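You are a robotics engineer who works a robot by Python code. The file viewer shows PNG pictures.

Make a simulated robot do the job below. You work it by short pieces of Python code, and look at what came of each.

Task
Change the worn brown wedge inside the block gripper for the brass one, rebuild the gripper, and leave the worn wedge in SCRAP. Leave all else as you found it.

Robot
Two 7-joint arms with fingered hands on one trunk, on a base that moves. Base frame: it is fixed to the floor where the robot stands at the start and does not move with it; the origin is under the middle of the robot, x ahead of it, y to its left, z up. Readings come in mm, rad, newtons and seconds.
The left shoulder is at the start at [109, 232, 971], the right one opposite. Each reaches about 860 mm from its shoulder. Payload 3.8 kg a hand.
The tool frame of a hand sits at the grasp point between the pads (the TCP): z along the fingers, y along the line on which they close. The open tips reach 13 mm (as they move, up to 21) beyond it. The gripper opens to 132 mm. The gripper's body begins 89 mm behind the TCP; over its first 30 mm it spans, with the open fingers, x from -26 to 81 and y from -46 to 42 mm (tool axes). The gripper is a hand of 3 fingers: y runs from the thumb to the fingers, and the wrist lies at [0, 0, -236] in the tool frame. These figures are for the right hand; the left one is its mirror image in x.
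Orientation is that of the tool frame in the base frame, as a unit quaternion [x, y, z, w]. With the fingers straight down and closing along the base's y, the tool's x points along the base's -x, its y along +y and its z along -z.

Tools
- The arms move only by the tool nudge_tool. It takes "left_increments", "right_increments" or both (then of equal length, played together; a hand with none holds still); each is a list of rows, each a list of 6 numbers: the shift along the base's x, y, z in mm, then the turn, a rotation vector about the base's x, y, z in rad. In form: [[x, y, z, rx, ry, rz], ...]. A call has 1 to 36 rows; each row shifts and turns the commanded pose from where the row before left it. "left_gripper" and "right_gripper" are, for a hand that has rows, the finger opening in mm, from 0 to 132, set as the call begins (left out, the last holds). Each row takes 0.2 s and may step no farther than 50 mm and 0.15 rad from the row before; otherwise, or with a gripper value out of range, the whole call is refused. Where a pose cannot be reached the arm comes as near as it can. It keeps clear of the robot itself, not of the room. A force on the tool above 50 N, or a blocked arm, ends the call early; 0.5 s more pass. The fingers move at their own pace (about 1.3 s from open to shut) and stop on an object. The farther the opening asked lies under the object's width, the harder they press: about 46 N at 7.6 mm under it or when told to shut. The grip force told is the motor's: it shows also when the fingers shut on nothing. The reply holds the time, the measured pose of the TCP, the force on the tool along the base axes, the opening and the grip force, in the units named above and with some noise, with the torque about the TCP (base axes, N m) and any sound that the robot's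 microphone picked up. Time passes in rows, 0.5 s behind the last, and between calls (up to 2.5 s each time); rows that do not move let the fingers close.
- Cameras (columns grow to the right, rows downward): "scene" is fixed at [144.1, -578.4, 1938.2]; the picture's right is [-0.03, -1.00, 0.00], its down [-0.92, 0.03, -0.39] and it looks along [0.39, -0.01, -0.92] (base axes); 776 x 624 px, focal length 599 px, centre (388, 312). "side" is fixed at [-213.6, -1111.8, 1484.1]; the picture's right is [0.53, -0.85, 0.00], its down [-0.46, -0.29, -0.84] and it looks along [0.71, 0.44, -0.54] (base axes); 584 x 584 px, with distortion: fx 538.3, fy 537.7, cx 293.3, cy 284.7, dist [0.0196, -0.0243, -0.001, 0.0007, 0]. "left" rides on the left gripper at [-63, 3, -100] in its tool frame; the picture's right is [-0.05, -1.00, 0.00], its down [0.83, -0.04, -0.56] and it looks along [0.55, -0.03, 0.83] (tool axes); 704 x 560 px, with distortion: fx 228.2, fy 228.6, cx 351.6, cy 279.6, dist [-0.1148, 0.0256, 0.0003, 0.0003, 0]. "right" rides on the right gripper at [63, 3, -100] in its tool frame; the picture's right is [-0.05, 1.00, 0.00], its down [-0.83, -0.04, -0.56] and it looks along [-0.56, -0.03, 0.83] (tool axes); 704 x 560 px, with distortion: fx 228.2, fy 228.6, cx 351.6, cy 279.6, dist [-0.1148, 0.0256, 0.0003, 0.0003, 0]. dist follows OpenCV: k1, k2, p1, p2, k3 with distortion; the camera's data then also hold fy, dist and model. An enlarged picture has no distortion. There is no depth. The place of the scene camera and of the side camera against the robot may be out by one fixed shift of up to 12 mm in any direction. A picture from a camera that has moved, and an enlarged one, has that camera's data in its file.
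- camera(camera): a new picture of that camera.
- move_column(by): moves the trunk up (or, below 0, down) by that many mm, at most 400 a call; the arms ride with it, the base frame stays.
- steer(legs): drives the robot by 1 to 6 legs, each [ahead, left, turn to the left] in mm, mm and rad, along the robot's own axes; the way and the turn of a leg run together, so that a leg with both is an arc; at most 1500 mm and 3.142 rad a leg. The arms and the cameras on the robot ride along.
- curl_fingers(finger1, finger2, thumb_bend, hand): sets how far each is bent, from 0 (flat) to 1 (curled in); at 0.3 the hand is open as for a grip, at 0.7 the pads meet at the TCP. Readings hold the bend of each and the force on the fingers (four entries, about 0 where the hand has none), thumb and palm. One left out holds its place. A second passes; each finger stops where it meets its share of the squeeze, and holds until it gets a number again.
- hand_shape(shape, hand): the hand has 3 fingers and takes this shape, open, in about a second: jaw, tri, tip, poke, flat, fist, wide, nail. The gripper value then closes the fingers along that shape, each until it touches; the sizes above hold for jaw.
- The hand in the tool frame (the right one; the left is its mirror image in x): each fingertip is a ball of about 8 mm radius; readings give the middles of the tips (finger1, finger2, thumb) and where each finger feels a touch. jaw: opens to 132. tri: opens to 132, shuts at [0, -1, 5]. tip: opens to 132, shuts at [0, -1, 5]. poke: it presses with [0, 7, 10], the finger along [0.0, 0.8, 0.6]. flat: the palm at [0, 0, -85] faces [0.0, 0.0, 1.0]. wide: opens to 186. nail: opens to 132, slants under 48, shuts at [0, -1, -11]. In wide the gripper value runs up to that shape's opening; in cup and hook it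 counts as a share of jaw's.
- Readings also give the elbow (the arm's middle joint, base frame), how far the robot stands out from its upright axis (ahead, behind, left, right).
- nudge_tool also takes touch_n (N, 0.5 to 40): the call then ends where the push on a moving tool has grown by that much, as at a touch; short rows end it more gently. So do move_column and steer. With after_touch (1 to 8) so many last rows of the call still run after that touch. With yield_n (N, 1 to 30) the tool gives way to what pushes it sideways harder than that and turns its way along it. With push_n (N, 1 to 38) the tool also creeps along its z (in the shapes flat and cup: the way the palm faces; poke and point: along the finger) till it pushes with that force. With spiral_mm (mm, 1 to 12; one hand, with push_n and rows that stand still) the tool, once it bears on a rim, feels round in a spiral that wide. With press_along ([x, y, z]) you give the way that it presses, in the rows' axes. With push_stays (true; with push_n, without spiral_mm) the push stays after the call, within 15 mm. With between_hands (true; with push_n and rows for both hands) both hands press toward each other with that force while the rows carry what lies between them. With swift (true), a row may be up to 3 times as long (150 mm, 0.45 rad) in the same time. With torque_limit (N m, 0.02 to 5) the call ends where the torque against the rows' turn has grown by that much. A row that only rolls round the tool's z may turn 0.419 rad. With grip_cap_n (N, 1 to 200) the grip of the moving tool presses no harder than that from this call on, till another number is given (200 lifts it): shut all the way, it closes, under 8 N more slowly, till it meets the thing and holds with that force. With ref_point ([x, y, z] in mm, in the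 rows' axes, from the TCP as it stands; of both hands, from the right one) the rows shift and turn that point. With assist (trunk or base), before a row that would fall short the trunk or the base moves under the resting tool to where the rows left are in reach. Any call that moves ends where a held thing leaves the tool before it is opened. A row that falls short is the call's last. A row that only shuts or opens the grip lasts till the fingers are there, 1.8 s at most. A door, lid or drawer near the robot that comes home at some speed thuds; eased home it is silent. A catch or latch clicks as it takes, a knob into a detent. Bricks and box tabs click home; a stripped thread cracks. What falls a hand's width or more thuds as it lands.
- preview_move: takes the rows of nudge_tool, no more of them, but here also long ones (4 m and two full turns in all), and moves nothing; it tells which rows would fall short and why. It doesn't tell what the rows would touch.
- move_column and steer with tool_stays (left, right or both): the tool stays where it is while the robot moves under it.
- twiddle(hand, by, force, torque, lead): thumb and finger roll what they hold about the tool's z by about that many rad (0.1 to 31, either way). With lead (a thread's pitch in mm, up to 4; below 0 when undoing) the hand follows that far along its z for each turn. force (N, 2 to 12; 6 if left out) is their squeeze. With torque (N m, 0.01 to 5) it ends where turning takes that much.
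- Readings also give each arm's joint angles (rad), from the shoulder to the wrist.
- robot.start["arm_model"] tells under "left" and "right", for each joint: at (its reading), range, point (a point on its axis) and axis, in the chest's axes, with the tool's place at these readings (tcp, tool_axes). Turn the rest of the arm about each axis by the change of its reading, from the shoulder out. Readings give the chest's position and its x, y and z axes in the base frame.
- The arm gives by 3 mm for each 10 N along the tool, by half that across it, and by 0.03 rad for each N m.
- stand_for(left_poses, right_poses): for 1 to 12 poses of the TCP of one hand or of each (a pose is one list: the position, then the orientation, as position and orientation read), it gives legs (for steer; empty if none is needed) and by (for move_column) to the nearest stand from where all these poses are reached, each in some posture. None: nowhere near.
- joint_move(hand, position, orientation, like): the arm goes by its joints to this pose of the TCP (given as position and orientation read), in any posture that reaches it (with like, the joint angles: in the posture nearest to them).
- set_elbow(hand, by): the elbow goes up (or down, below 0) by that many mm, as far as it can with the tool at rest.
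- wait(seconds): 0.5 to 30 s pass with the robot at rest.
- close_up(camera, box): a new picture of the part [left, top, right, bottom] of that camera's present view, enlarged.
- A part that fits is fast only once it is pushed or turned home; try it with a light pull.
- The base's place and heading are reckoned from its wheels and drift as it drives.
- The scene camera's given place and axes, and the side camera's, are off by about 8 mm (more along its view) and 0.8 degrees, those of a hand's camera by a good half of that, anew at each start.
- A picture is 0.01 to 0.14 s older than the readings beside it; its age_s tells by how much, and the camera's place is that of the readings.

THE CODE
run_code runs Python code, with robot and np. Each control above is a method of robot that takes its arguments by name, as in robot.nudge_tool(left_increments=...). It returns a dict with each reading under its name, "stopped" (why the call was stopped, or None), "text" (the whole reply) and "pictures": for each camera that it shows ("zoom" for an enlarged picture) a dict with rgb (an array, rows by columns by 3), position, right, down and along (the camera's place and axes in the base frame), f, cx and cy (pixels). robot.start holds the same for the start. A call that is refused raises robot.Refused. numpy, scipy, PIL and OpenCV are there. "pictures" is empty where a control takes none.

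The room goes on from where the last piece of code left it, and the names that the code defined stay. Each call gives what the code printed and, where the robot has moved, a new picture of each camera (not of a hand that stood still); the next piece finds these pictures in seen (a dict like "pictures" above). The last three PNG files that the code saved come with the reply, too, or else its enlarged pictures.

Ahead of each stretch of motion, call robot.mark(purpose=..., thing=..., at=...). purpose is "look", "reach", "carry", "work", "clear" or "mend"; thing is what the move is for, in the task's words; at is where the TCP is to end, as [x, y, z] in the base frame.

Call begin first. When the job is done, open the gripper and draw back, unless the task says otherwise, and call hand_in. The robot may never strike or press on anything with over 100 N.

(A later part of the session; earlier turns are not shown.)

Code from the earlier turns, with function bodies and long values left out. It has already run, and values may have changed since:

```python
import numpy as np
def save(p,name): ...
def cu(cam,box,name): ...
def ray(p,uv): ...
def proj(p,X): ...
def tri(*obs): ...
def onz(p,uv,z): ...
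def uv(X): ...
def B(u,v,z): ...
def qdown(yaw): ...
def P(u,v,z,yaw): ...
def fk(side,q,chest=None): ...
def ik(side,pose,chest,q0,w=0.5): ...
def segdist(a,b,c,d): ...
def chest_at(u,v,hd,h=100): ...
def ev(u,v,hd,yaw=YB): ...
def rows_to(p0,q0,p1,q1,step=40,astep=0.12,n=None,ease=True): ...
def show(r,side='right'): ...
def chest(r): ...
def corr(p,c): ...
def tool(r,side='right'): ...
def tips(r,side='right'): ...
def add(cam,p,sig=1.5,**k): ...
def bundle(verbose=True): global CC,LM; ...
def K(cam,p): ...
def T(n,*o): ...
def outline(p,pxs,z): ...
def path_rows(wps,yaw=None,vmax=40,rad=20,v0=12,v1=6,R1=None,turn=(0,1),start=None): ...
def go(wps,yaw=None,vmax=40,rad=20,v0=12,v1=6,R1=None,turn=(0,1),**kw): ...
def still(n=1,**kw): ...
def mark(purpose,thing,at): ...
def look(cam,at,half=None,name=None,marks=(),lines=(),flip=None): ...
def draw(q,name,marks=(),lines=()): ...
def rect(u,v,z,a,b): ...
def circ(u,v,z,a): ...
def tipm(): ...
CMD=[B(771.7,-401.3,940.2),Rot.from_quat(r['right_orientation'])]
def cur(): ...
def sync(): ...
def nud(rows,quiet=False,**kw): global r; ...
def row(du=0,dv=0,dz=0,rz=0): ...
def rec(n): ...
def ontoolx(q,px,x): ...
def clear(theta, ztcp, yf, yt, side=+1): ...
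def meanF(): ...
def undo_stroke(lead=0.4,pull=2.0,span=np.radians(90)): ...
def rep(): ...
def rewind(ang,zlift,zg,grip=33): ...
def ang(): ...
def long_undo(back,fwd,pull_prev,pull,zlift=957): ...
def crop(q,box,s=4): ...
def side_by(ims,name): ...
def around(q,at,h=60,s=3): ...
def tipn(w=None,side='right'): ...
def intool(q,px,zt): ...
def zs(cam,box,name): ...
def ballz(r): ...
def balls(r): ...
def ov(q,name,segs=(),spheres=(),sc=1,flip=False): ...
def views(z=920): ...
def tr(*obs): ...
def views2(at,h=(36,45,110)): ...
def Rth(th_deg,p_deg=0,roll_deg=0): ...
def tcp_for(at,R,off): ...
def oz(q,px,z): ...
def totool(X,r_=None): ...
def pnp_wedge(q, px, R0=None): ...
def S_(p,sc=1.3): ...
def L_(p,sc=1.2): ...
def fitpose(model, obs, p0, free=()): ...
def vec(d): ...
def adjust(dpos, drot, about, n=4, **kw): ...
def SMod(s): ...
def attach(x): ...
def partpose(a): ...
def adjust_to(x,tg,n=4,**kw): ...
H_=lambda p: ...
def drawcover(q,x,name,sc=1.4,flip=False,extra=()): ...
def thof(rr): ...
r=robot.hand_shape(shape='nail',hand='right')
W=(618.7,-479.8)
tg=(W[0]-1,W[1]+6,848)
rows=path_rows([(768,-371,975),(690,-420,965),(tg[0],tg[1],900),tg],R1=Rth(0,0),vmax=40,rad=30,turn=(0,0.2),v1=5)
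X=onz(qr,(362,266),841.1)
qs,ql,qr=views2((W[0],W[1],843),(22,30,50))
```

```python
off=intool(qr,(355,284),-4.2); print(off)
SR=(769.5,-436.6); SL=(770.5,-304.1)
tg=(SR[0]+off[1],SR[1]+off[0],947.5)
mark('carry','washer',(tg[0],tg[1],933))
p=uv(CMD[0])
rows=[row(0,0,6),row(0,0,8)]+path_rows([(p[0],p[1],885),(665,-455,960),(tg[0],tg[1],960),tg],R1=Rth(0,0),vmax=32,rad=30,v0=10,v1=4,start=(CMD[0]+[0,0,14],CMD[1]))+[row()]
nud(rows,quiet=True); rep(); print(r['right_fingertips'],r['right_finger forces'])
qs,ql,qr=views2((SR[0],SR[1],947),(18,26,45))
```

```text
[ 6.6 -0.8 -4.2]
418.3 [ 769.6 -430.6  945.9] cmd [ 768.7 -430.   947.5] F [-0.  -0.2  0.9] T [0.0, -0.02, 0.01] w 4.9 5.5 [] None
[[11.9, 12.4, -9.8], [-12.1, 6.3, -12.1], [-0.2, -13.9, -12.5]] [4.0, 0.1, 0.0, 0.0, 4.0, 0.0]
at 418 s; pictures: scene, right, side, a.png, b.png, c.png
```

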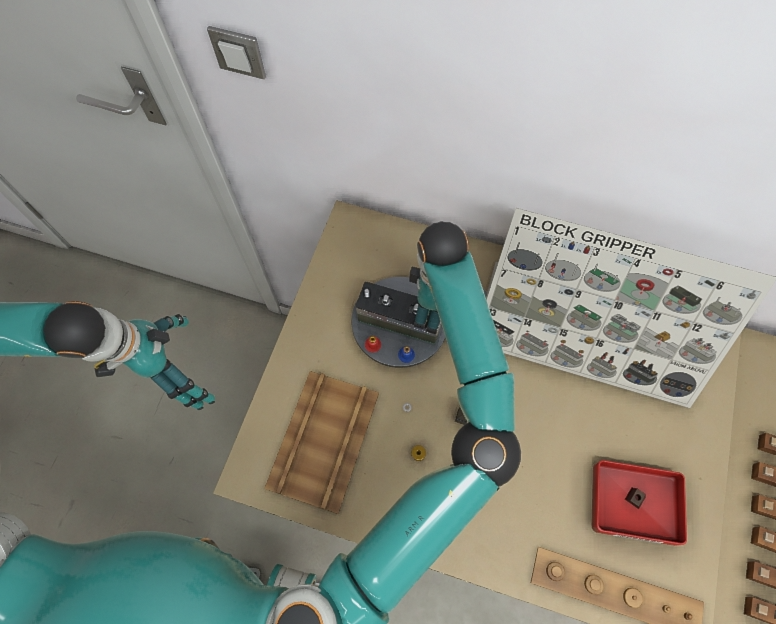

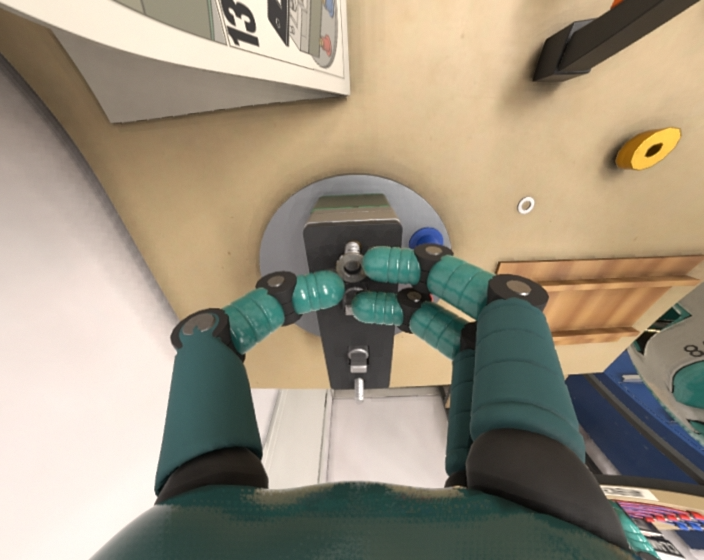

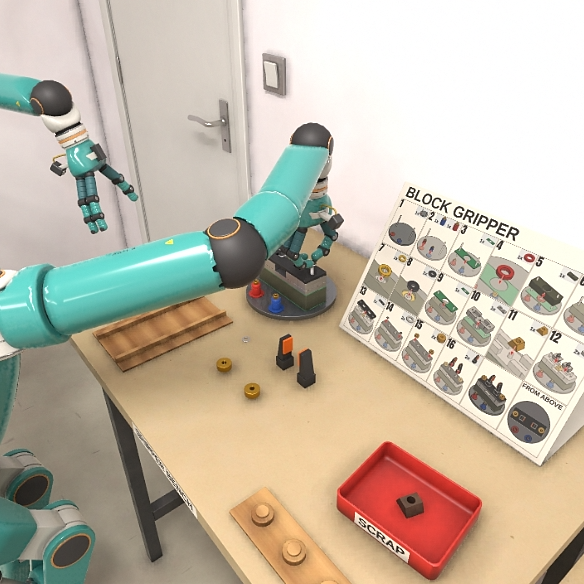

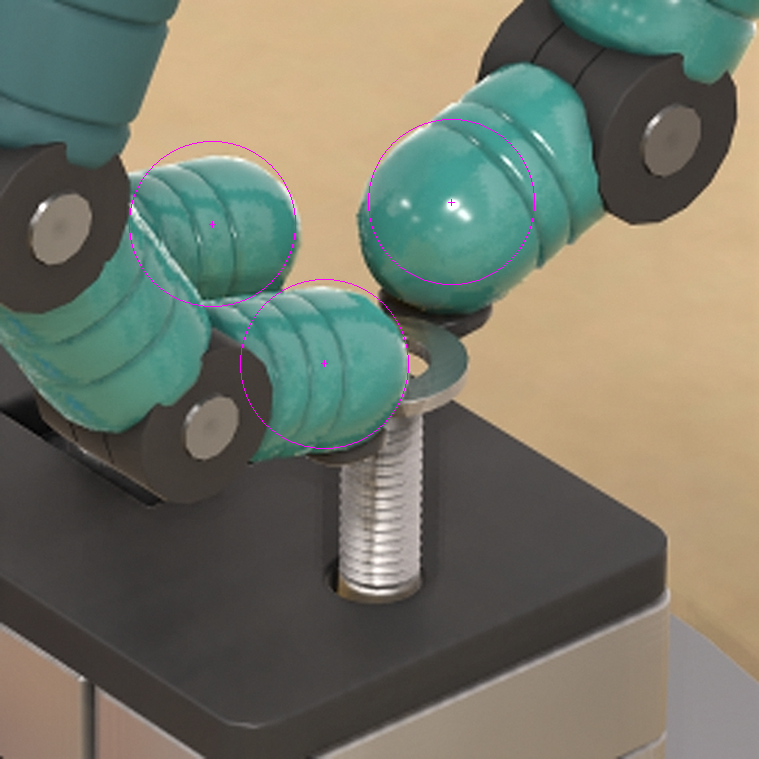

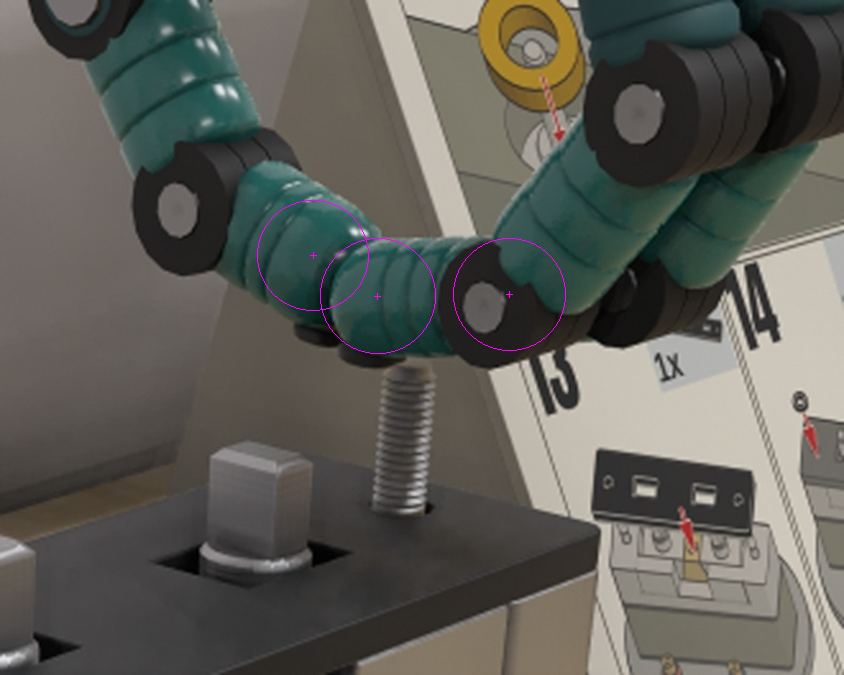

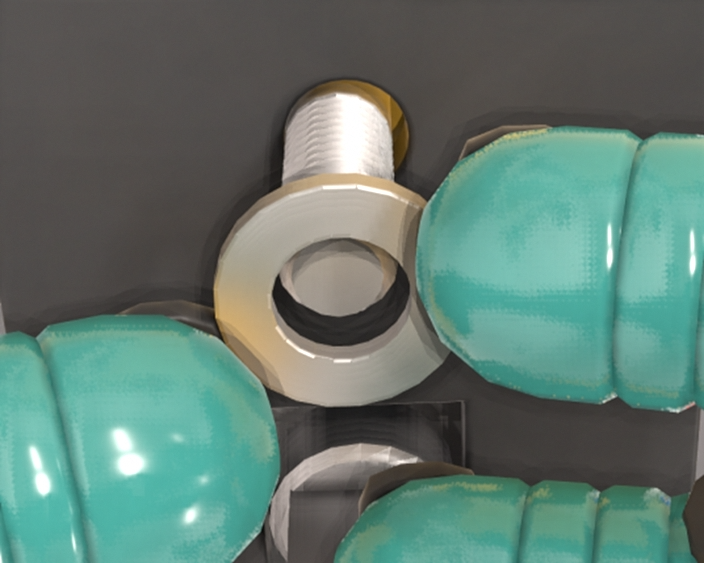

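```python
Ww,res=tr((qr,(341.5,297.5)),(qs,S_((385,361)))); print('washer top',Ww,res)
print('stud top by hand cam',oz(qr,(337.5,277),944.6), 'stud px side',np.array(proj(qs,B(*SR,944.6)))*1.3,np.array(proj(qs,B(*SR,923.2)))*1.3)
print('washer by hand cam',[oz(qr,(341.5,297.5),z) for z in (948,949,950,951)])
print('washer by side',[oz(qs,S_((385,361)),z) for z in (948,949,950,951)])
print('stud base by hand cam', oz(qr,(338,135),923.2))
```

```text
washer top [ 770.1 -436.3  948.3] [[-0.2, -0.3], [-0.2, -0.1]]
stud top by hand cam [ 770.4 -435.7  944.6] stud px side [381.4 397. ] [377.7 584.9]
washer by hand cam [array([ 770.1, -436.1,  948. ]), array([ 770.1, -436.7,  949. ]), array([ 770. , -437.3,  950. ]), array([ 770. , -437.8,  951. ])]
washer by side [array([ 770.4, -436. ,  948. ]), array([ 769.3, -437.2,  949. ]), array([ 768.2, -438.5,  950. ]), array([ 767.1, -439.7,  951. ])]
stud base by hand cam [ 770.5 -435.9  923.2]
at 418 s; pictures: none, as the robot has not moved
```

```python
nud([row(0.2,0.6,-1.2),row(0,0,-1.5),row(0,0,-1.5),row(0,0,-2),row(0,0,-2.5),row(0,0,-3),row(0,0,-3)],quiet=True,touch_n=2.5); rep(); print(r['right_fingertips'],r['right_finger forces'])
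qs,ql,qr=views2((SR[0],SR[1],938),(18,26,45))
```

```text
420.1 [ 769.3 -430.7  929.1] cmd [ 768.9 -429.4  932.8] F [ 0.2  0.3 -0.9] T [0.03, 0.02, -0.01] w 4.9 5.3 [] None
[[11.9, 12.4, -9.8], [-12.1, 6.3, -12.1], [-0.2, -13.9, -12.5]] [3.9, 0.1, 0.0, 0.0, 4.0, 0.0]
at 420 s; pictures: scene, right, side, a.png, b.png, c.png
```

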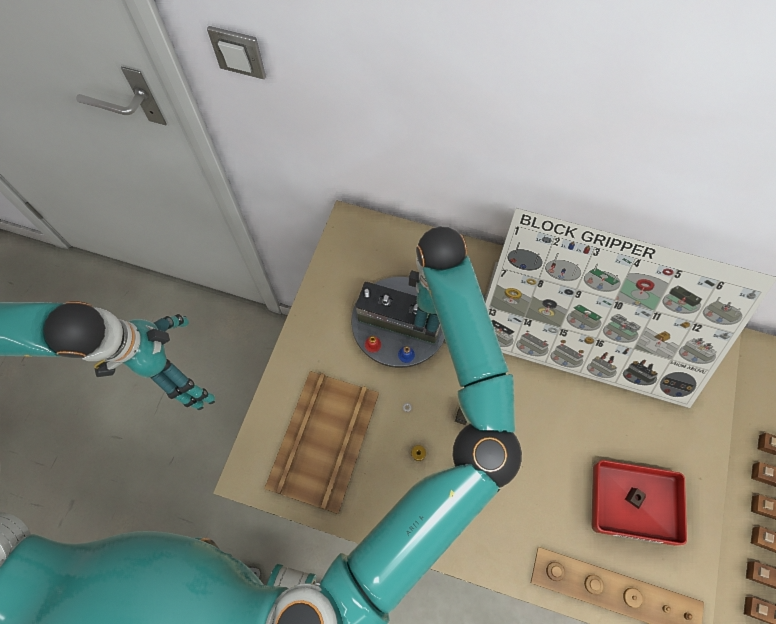

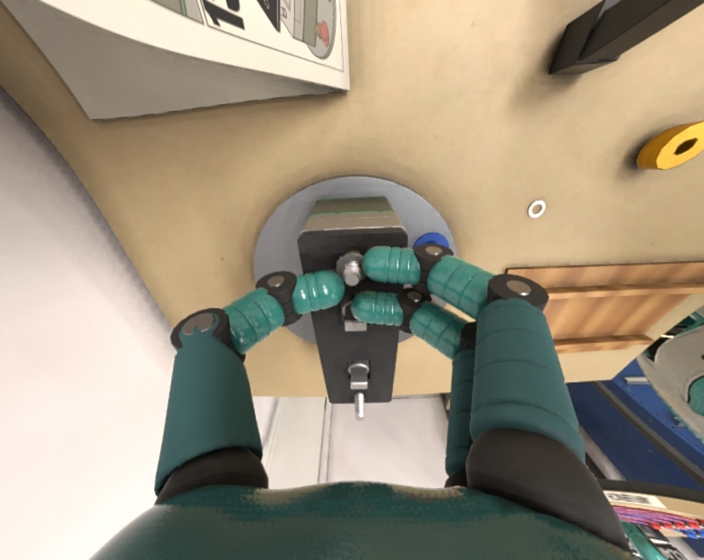

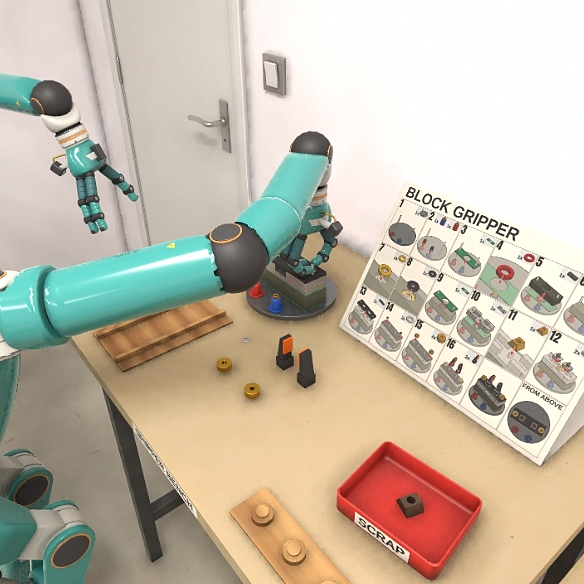

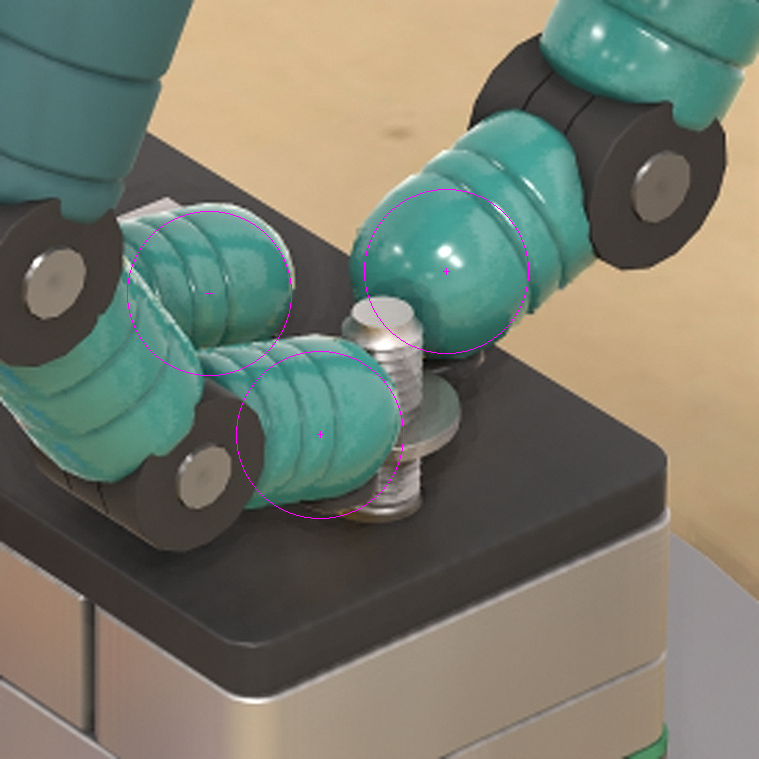

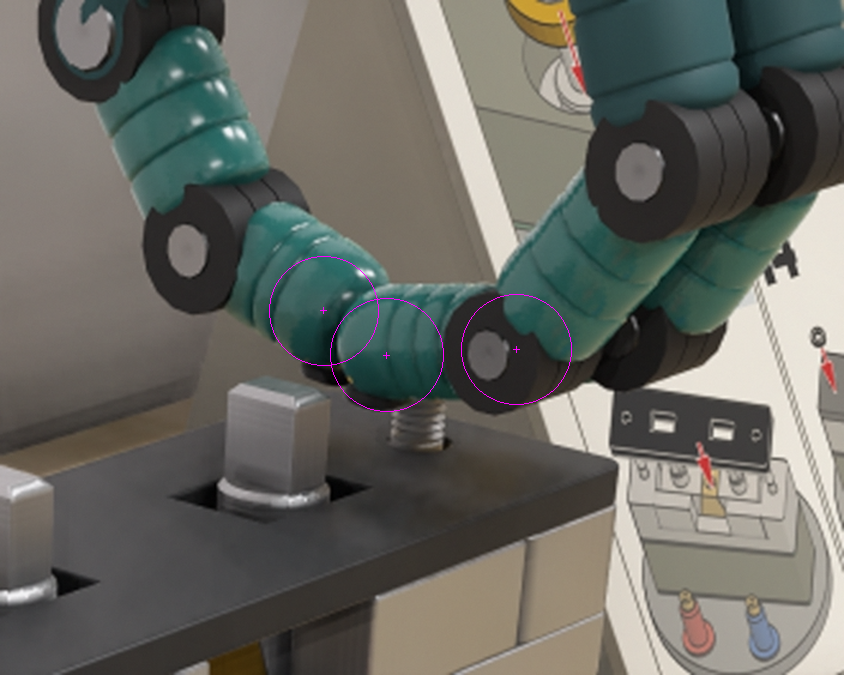

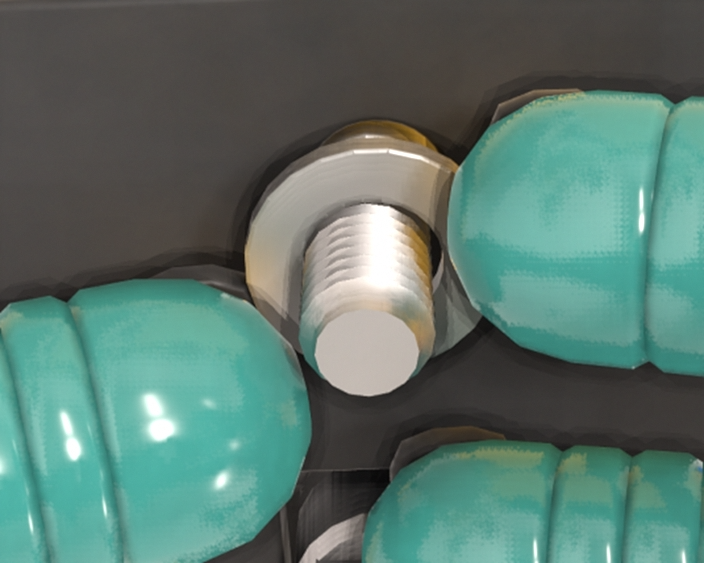

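```python
nud([row(0,0.3,-3),row(0,0,-2.5)],quiet=True,touch_n=3); rep()
mark('clear','washer',(768.9,-429.1,960))
nud([row()]*2+[row(0,0,4),row(0,0,10)],quiet=True,grip=21); rep()
qs=look('side',(SR[0],SR[1],930),18,'a.png')
```

```text
420.9 [ 768.4 -429.4  925.6] cmd [ 768.9 -429.1  927.3] F [0.8 0.2 0.3] T [0.02, -0.01, 0.03] w 4.9 5.0 [] None
422.9 [ 768.  -430.4  939.5] cmd [ 768.9 -429.1  941.3] F [-0.2  0.8  0.3] T [-0.01, -0.01, -0.02] w 20.1 0.1 [] None
at 423 s; pictures: scene, right, side, a.png
```

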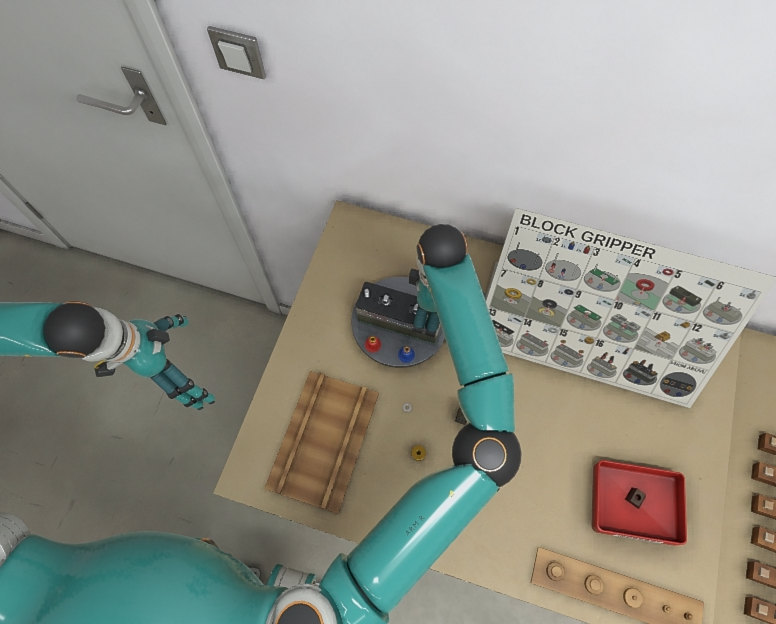

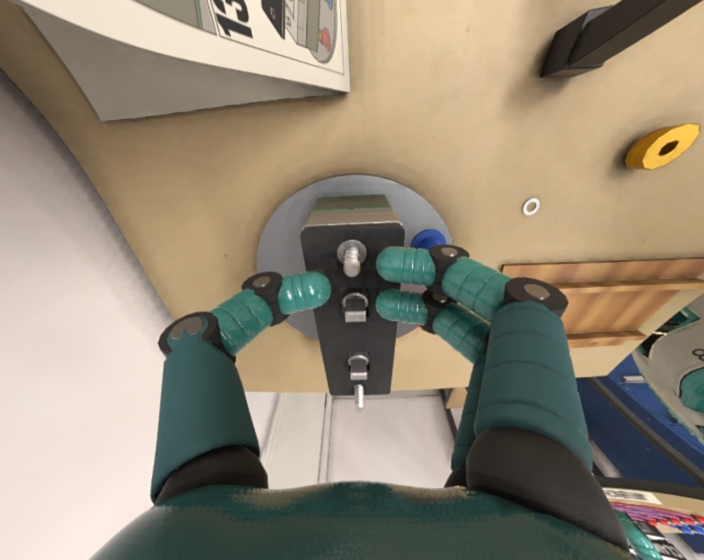

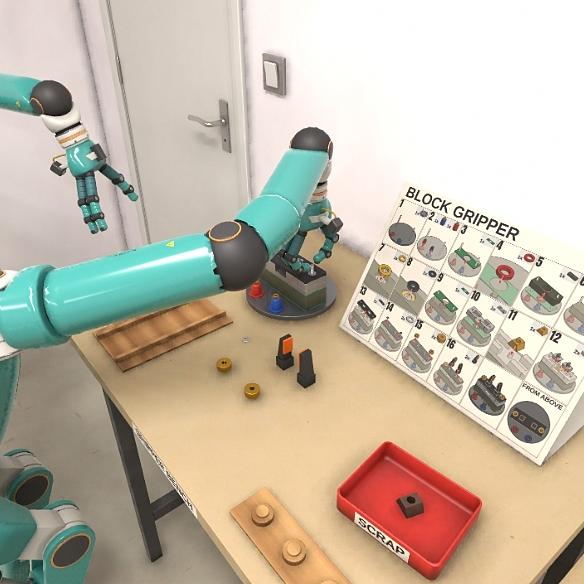

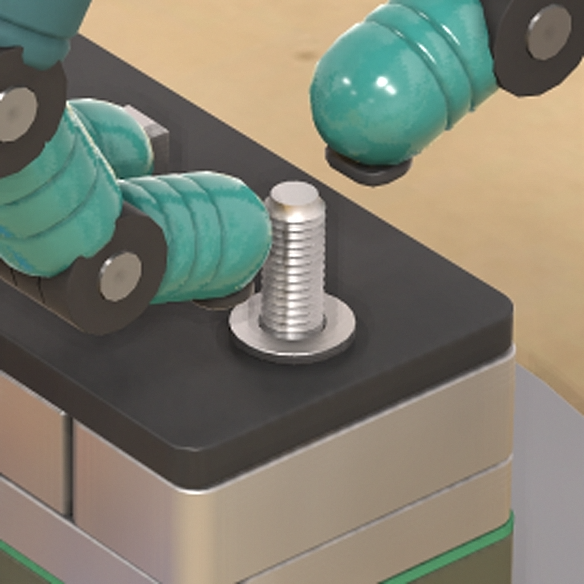

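```python
W=(608.2,-435.0)
tg=(W[0]-1.3,W[1]+6.5,846)
mark('reach','washer',(tg[0],tg[1],838))
go([(768.9,-429.1,968),(690,-429,960),(tg[0],tg[1],905),tg],R1=Rth(0,0),vmax=40,rad=30,v1=5,quiet=True); rep(); print(ballz(r))
qs,ql,qr=views2((W[0],W[1],843),(22,30,50))
```

```text
425.3 [ 606.1 -429.8  843.8] cmd [ 606.9 -428.5  846. ] F [-0.3  0.4 -0.4] T [-0.05, 0.01, 0.02] w 20.1 0.0 [] None
[[ 588.3 -441.5  853.7]
 [ 587.9 -417.6  855.2]
 [ 625.4 -429.8  855.9]]
at 425 s; pictures: scene, right, side, a.png, b.png, c.png
```

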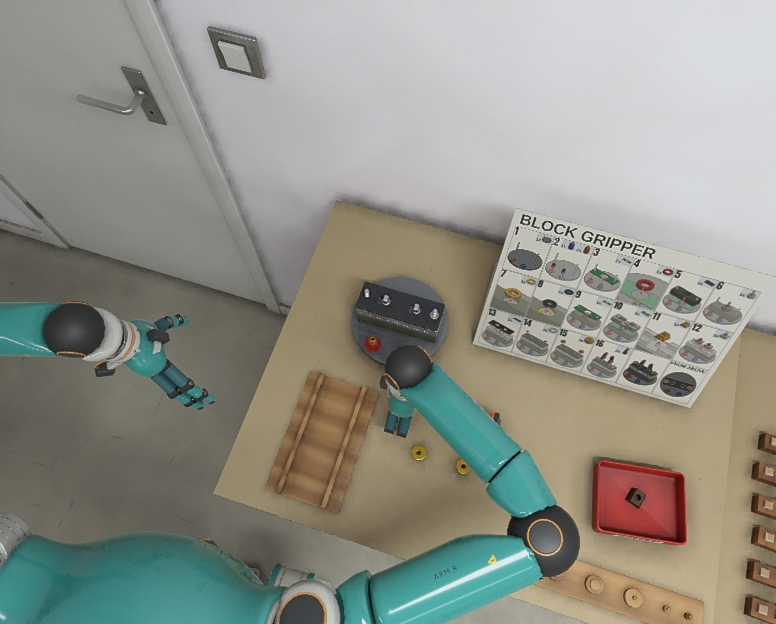

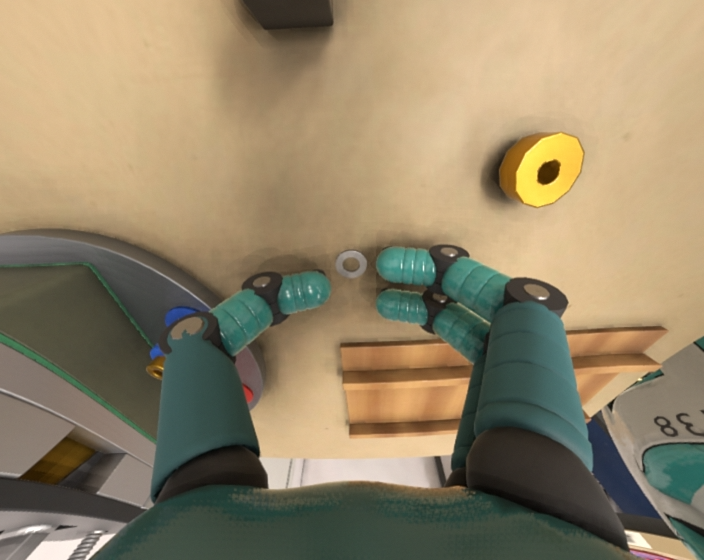

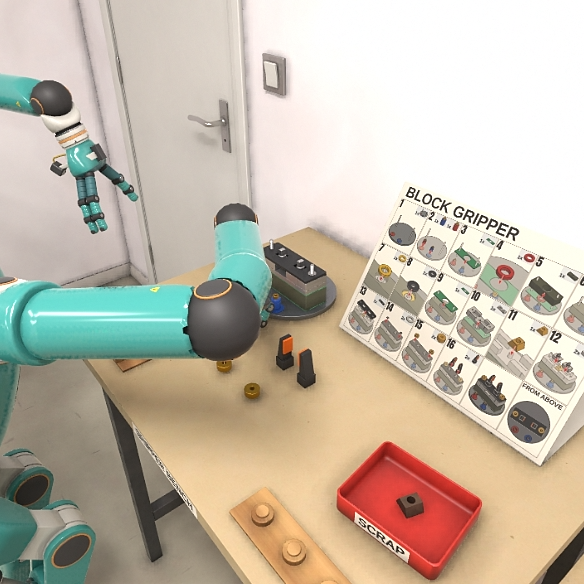

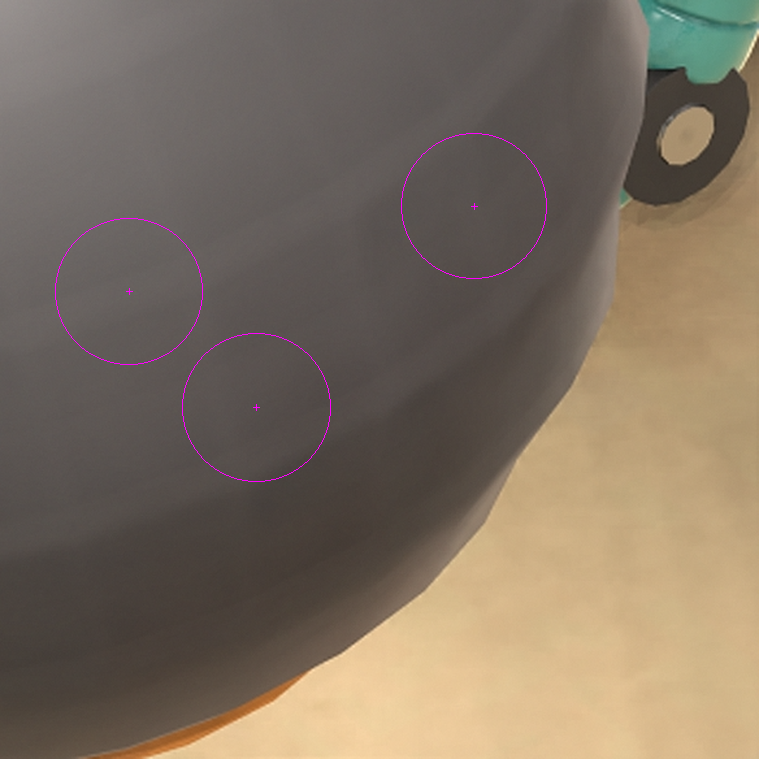

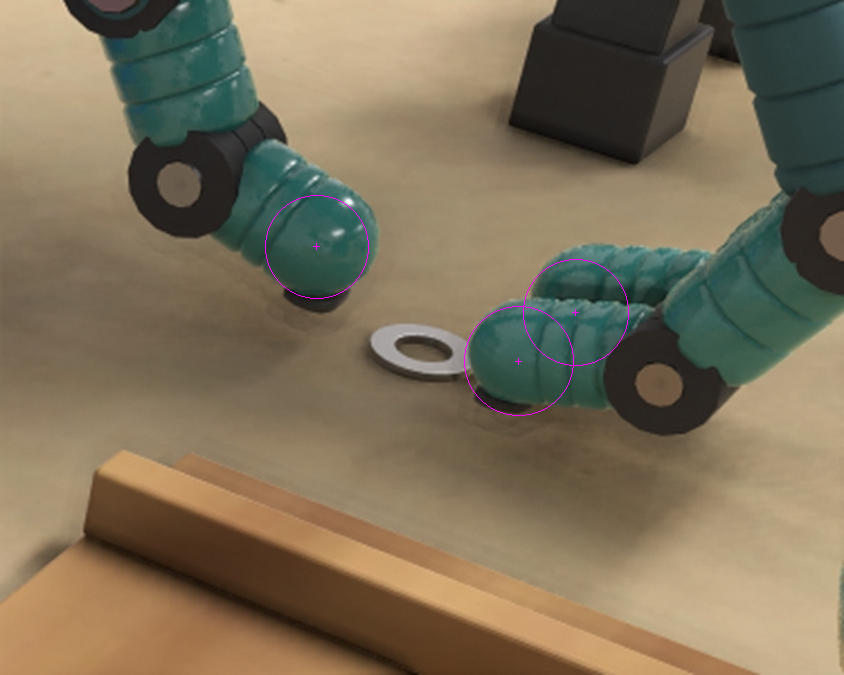

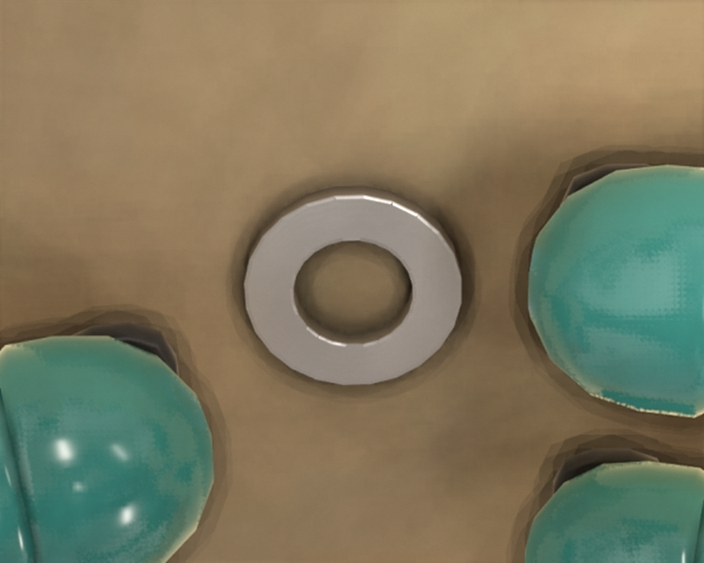

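```python
o=intool(qr,(353,290),2.4); print(o)
dv=float(np.clip(6.3-o[0],-2,2)); du=float(np.clip(-1.2-o[1],-2,2)); print(du,dv)
nud([row(du*.6,dv*.6,-3),row(du*.4,dv*.4,-2.5)]+[row()]*4,quiet=True,push_n=3); rep(); print(r['right_finger forces'])
mark('work','washer',tuple(uv(CMD[0])))
nud([row()]*6,quiet=True,push_n=3,grip=0,grip_cap_n=5); rep(); print(r['right_fingertips'],r['right_finger forces'])
qs,ql,qr=views2((W[0],W[1],843),(22,30,50))
```

```text
[ 3.8 -2.1  2.4]
0.9067803241293648 2.0
426.6 [ 608.7 -427.9  836.7] cmd [ 608.7 -427.9  836.7] F [ 0.1 -0.4  3.7] T [-0.01, 0.03, -0.02] w 20.9 0.1 [] None
[1.0, 1.2, 0.0, 0.0, 1.1, 0.0]
428.3 [ 608.6 -427.6  836.6] cmd [ 608.6 -427.6  836.6] F [-0.  -0.1  3. ] T [-0.02, 0.04, 0.01] w 6.8 5.1 [] None
[[11.2, 13.0, -10.7], [-12.1, 6.5, -11.8], [0.4, -13.6, -12.4]] [5.3, 0.0, 0.0, 0.0, 4.9, 0.1]
at 428 s; pictures: scene, right, side, a.png, b.png, c.png
```

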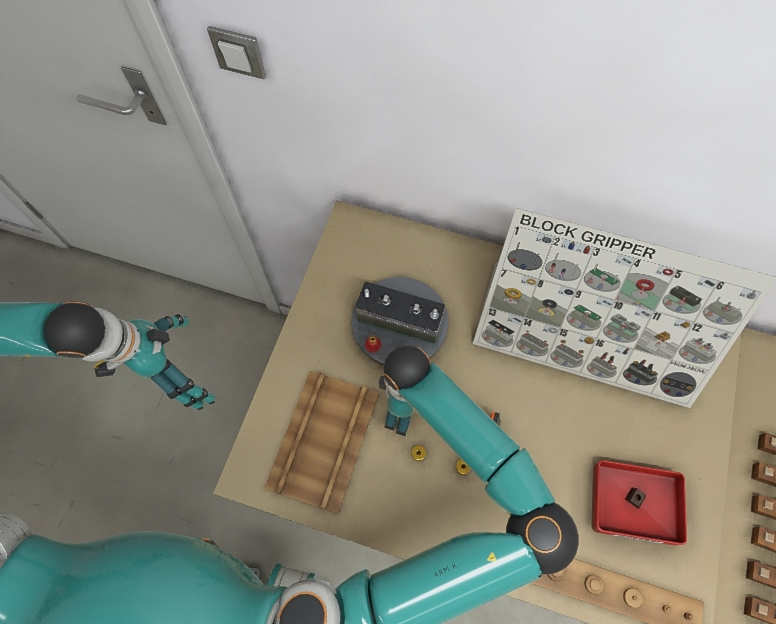

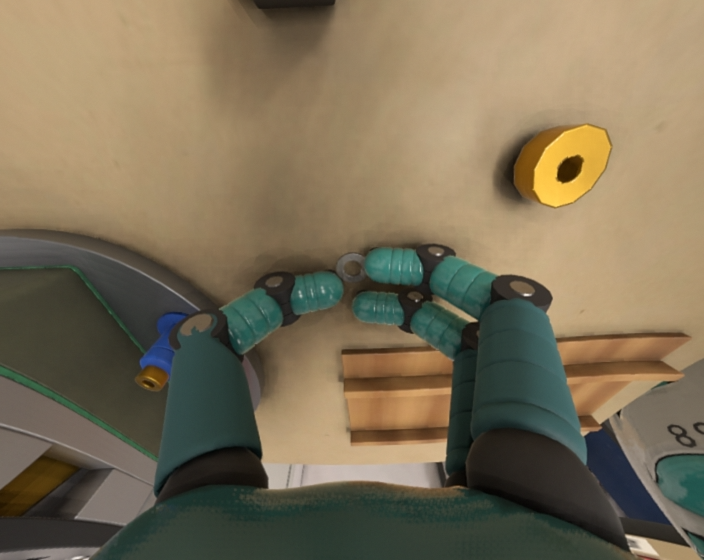

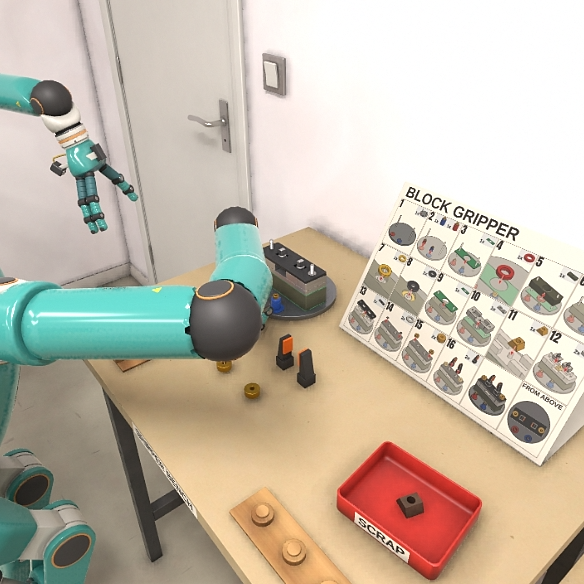

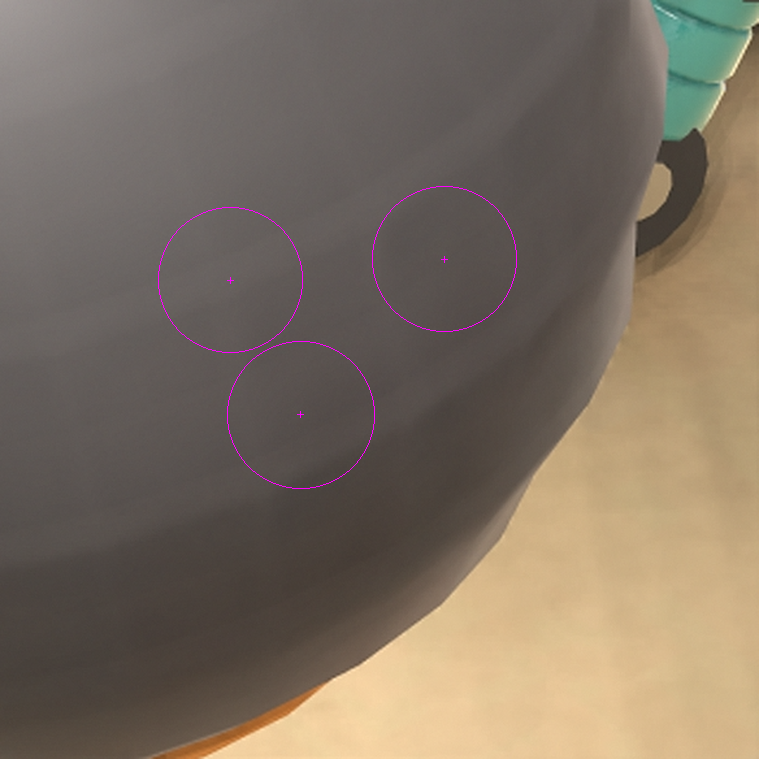

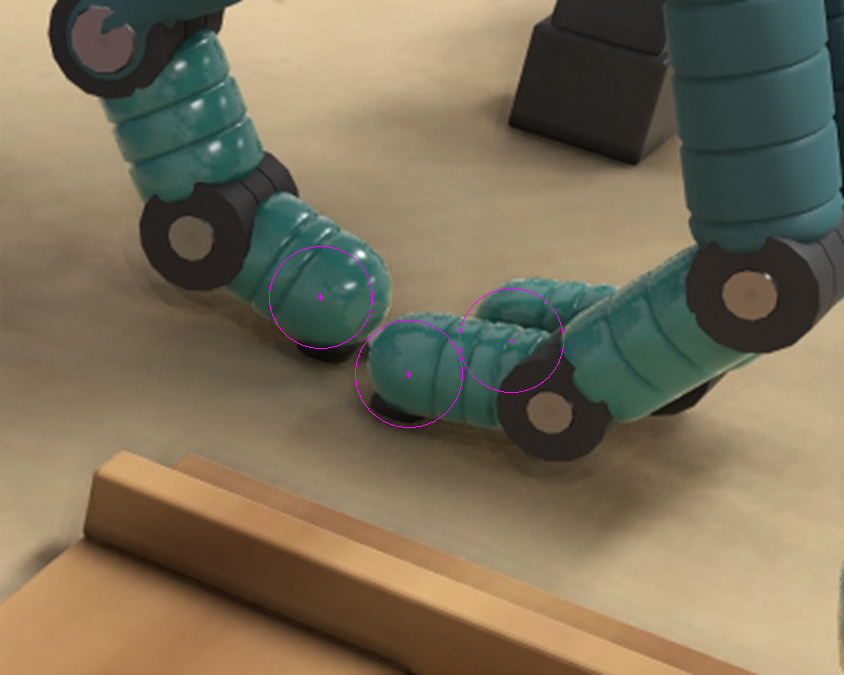

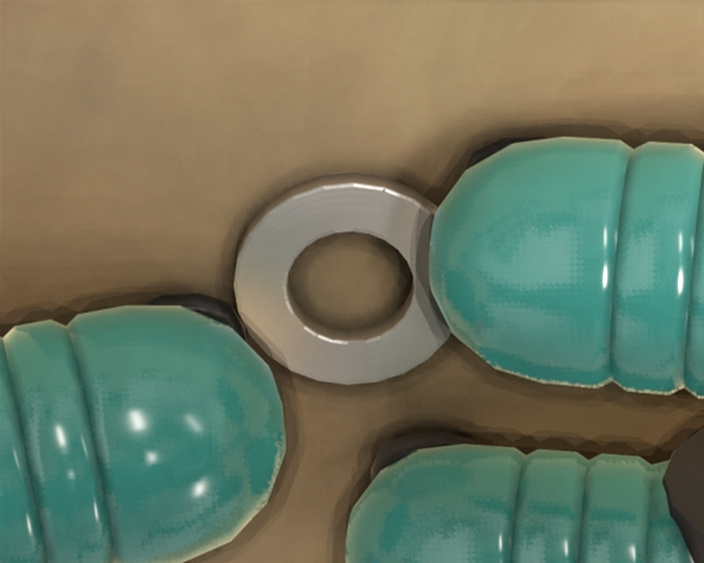

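```python
off=intool(qr,(349,284),-3.4); print(off)
tg=(SL[0]+off[1],SL[1]+off[0]+0.5,948)
mark('carry','washer',(tg[0],tg[1],926))
p=uv(CMD[0])
rows=[row(0,0,6),row(0,0,8)]+path_rows([(p[0],p[1],890),(665,-380,962),(tg[0],tg[1],962),tg],R1=Rth(0,0),vmax=32,rad=30,v0=10,v1=4,start=(CMD[0]+[0,0,14],CMD[1]))+[row()]
nud(rows,quiet=True); rep(); print(r['right_fingertips'],r['right_finger forces'])
qs,ql,qr=views2((SL[0],SL[1],947),(18,22,45))
```

```text
[ 5.6  0.1 -3.4]
431.7 [ 768.4 -297.9  946.9] cmd [ 770.6 -298.   948. ] F [-0.1  0.1 -0.4] T [0.01, 0.01, 0.0] w 3.9 4.6 [] None
[[12.0, 11.9, -10.4], [-11.8, 5.2, -11.6], [-0.4, -13.9, -10.5]] [3.6, 0.0, 0.1, 0.1, 3.7, 0.0]
at 432 s; pictures: scene, right, side, a.png, b.png, c.png
```

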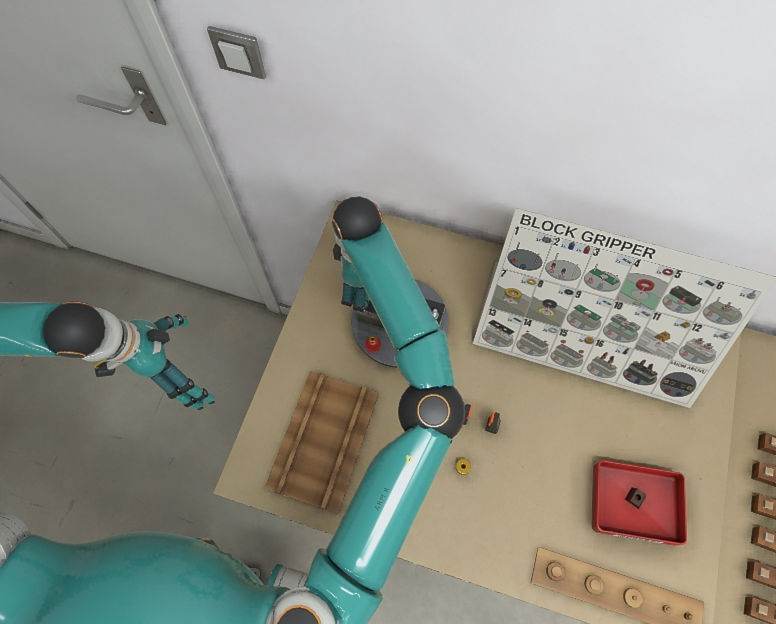

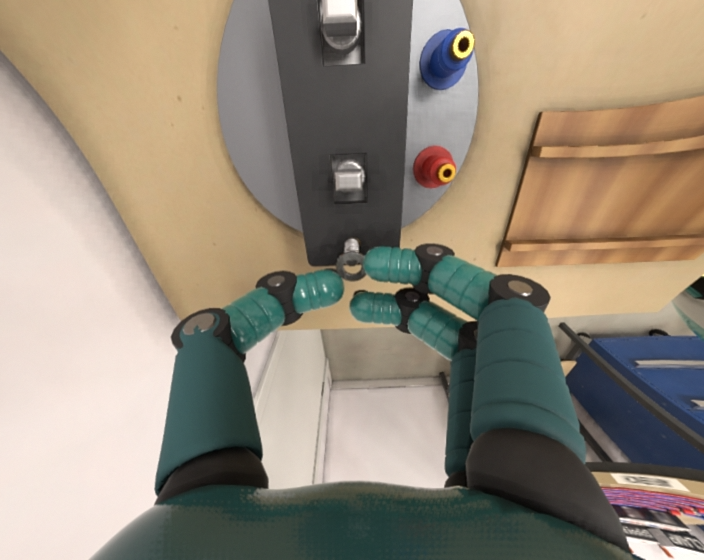

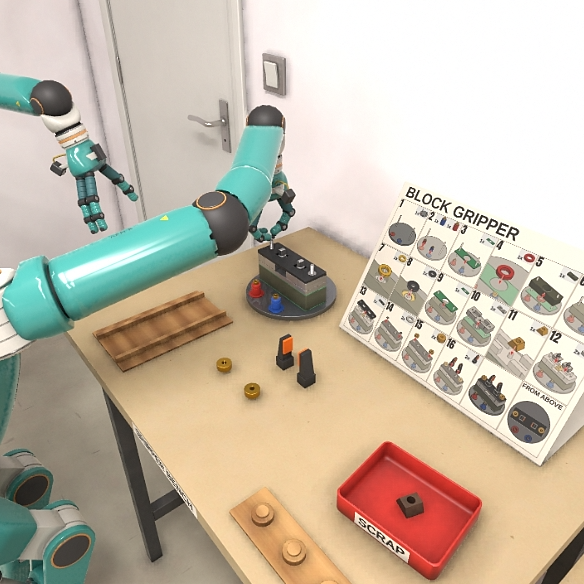

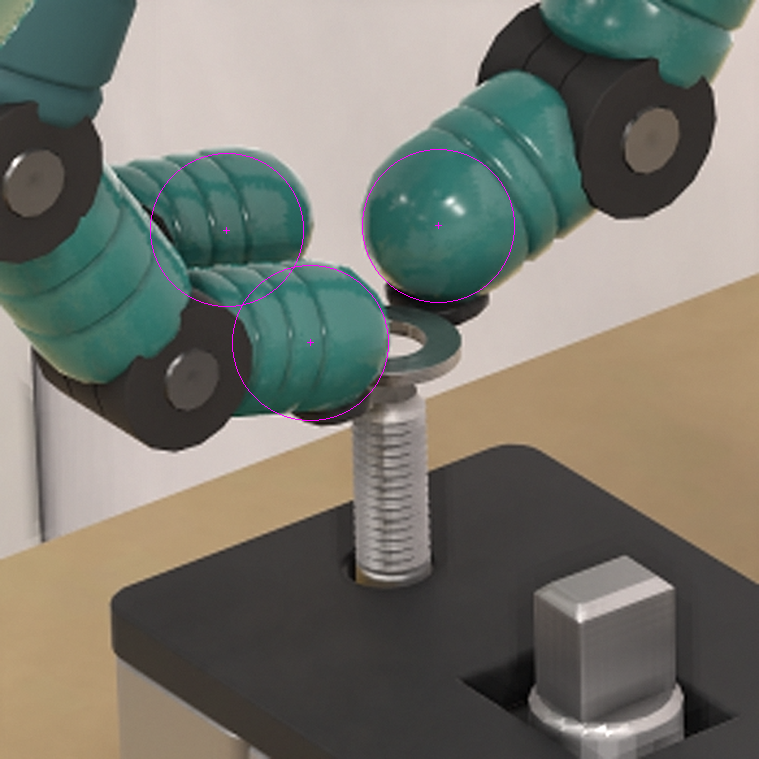

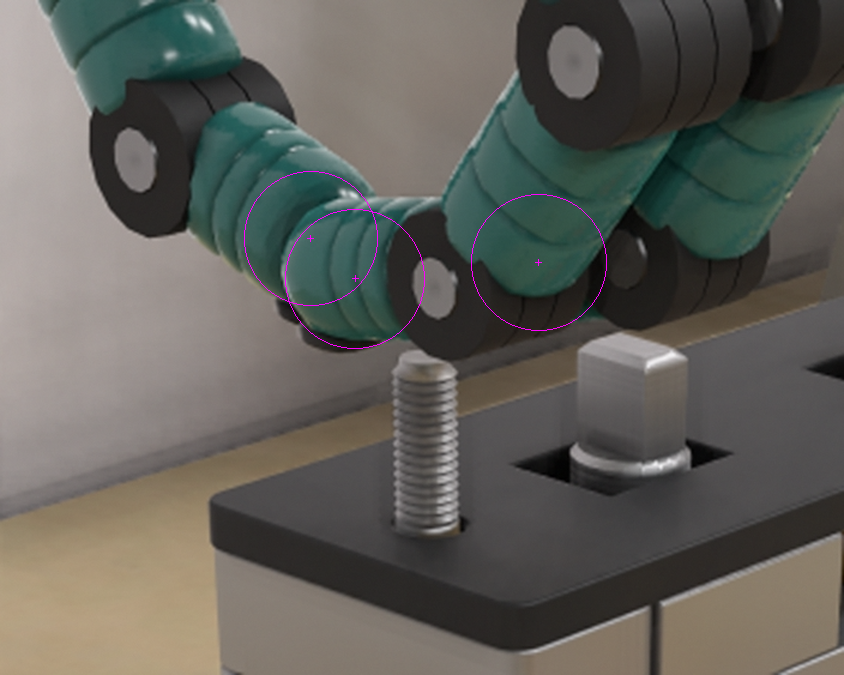

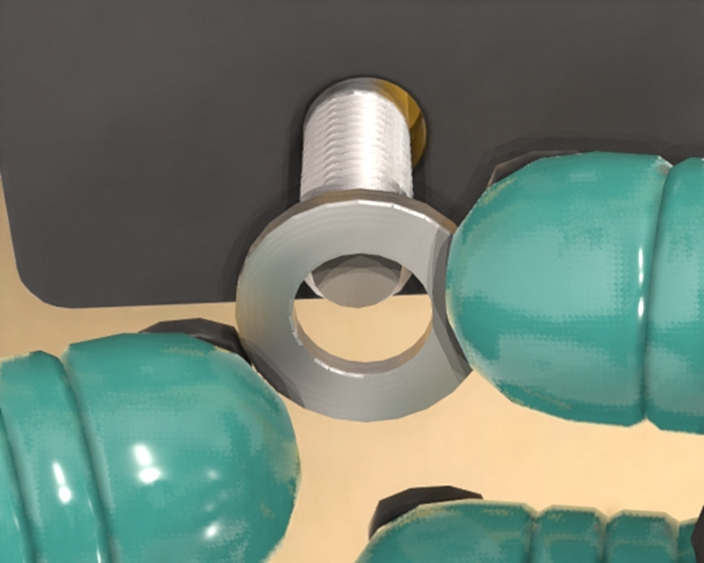

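```python
Ww,res=tr((qr,(362,313)),(qs,S_((385,341)))); print('washer top',Ww,res)
St,res=tr((qr,(358,267)),(qs,S_((390,391)))); print('stud top',St,res)
print('stud top by hand cam',oz(qr,(358,267),944.6), 'stud px side',np.array(proj(qs,B(*SL,944.6)))*1.3,np.array(proj(qs,B(*SL,923.2)))*1.3)
print('washer by hand cam',[oz(qr,(362,313),z) for z in (949,950,951)])
print('washer by side',[oz(qs,S_((385,341)),z) for z in (949,950,951)])
```

```text
washer top [ 770.1 -304.1  950.6] [[-0.6, -0.7], [-0.4, -0.2]]
stud top [ 770.4 -304.2  944.7] [[-1.1, -1.3], [-0.8, -0.3]]
stud top by hand cam [ 770.4 -304.1  944.6] stud px side [389.1 390.5] [394.1 569.3]
washer by hand cam [array([ 770.1, -303.1,  949. ]), array([ 770.1, -303.7,  950. ]), array([ 770.1, -304.2,  951. ])]
washer by side [array([ 771.9, -301.7,  949. ]), array([ 770.8, -303.2,  950. ]), array([ 769.7, -304.8,  951. ])]
at 432 s; pictures: none, as the robot has not moved
```

```python
nud([row(0.3,0,-2),row(0,0,-1.5),row(0,0,-1.5),row(0,0,-1.5),row(0,0,-2.5),row(0,0,-4),row(0,0,-4),row(0,0,-3.5)],quiet=True,touch_n=2.5); rep(); print(r['right_fingertips'],r['right_finger forces'])
qs,ql,qr=views2((SL[0],SL[1],935),(18,22,45))
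```

```text
433.7 [ 769.8 -298.3  925.7] cmd [ 770.9 -298.   927.5] F [ 0.8  0.3 -1. ] T [0.0, -0.03, 0.01] w 3.9 5.3 [] None
[[12.5, 12.8, -9.6], [-11.8, 5.2, -11.6], [0.3, -13.0, -11.2]] [4.2, 0.1, 0.0, 0.1, 4.5, 0.1]
at 434 s; pictures: scene, right, side, a.png, b.png, c.png
```

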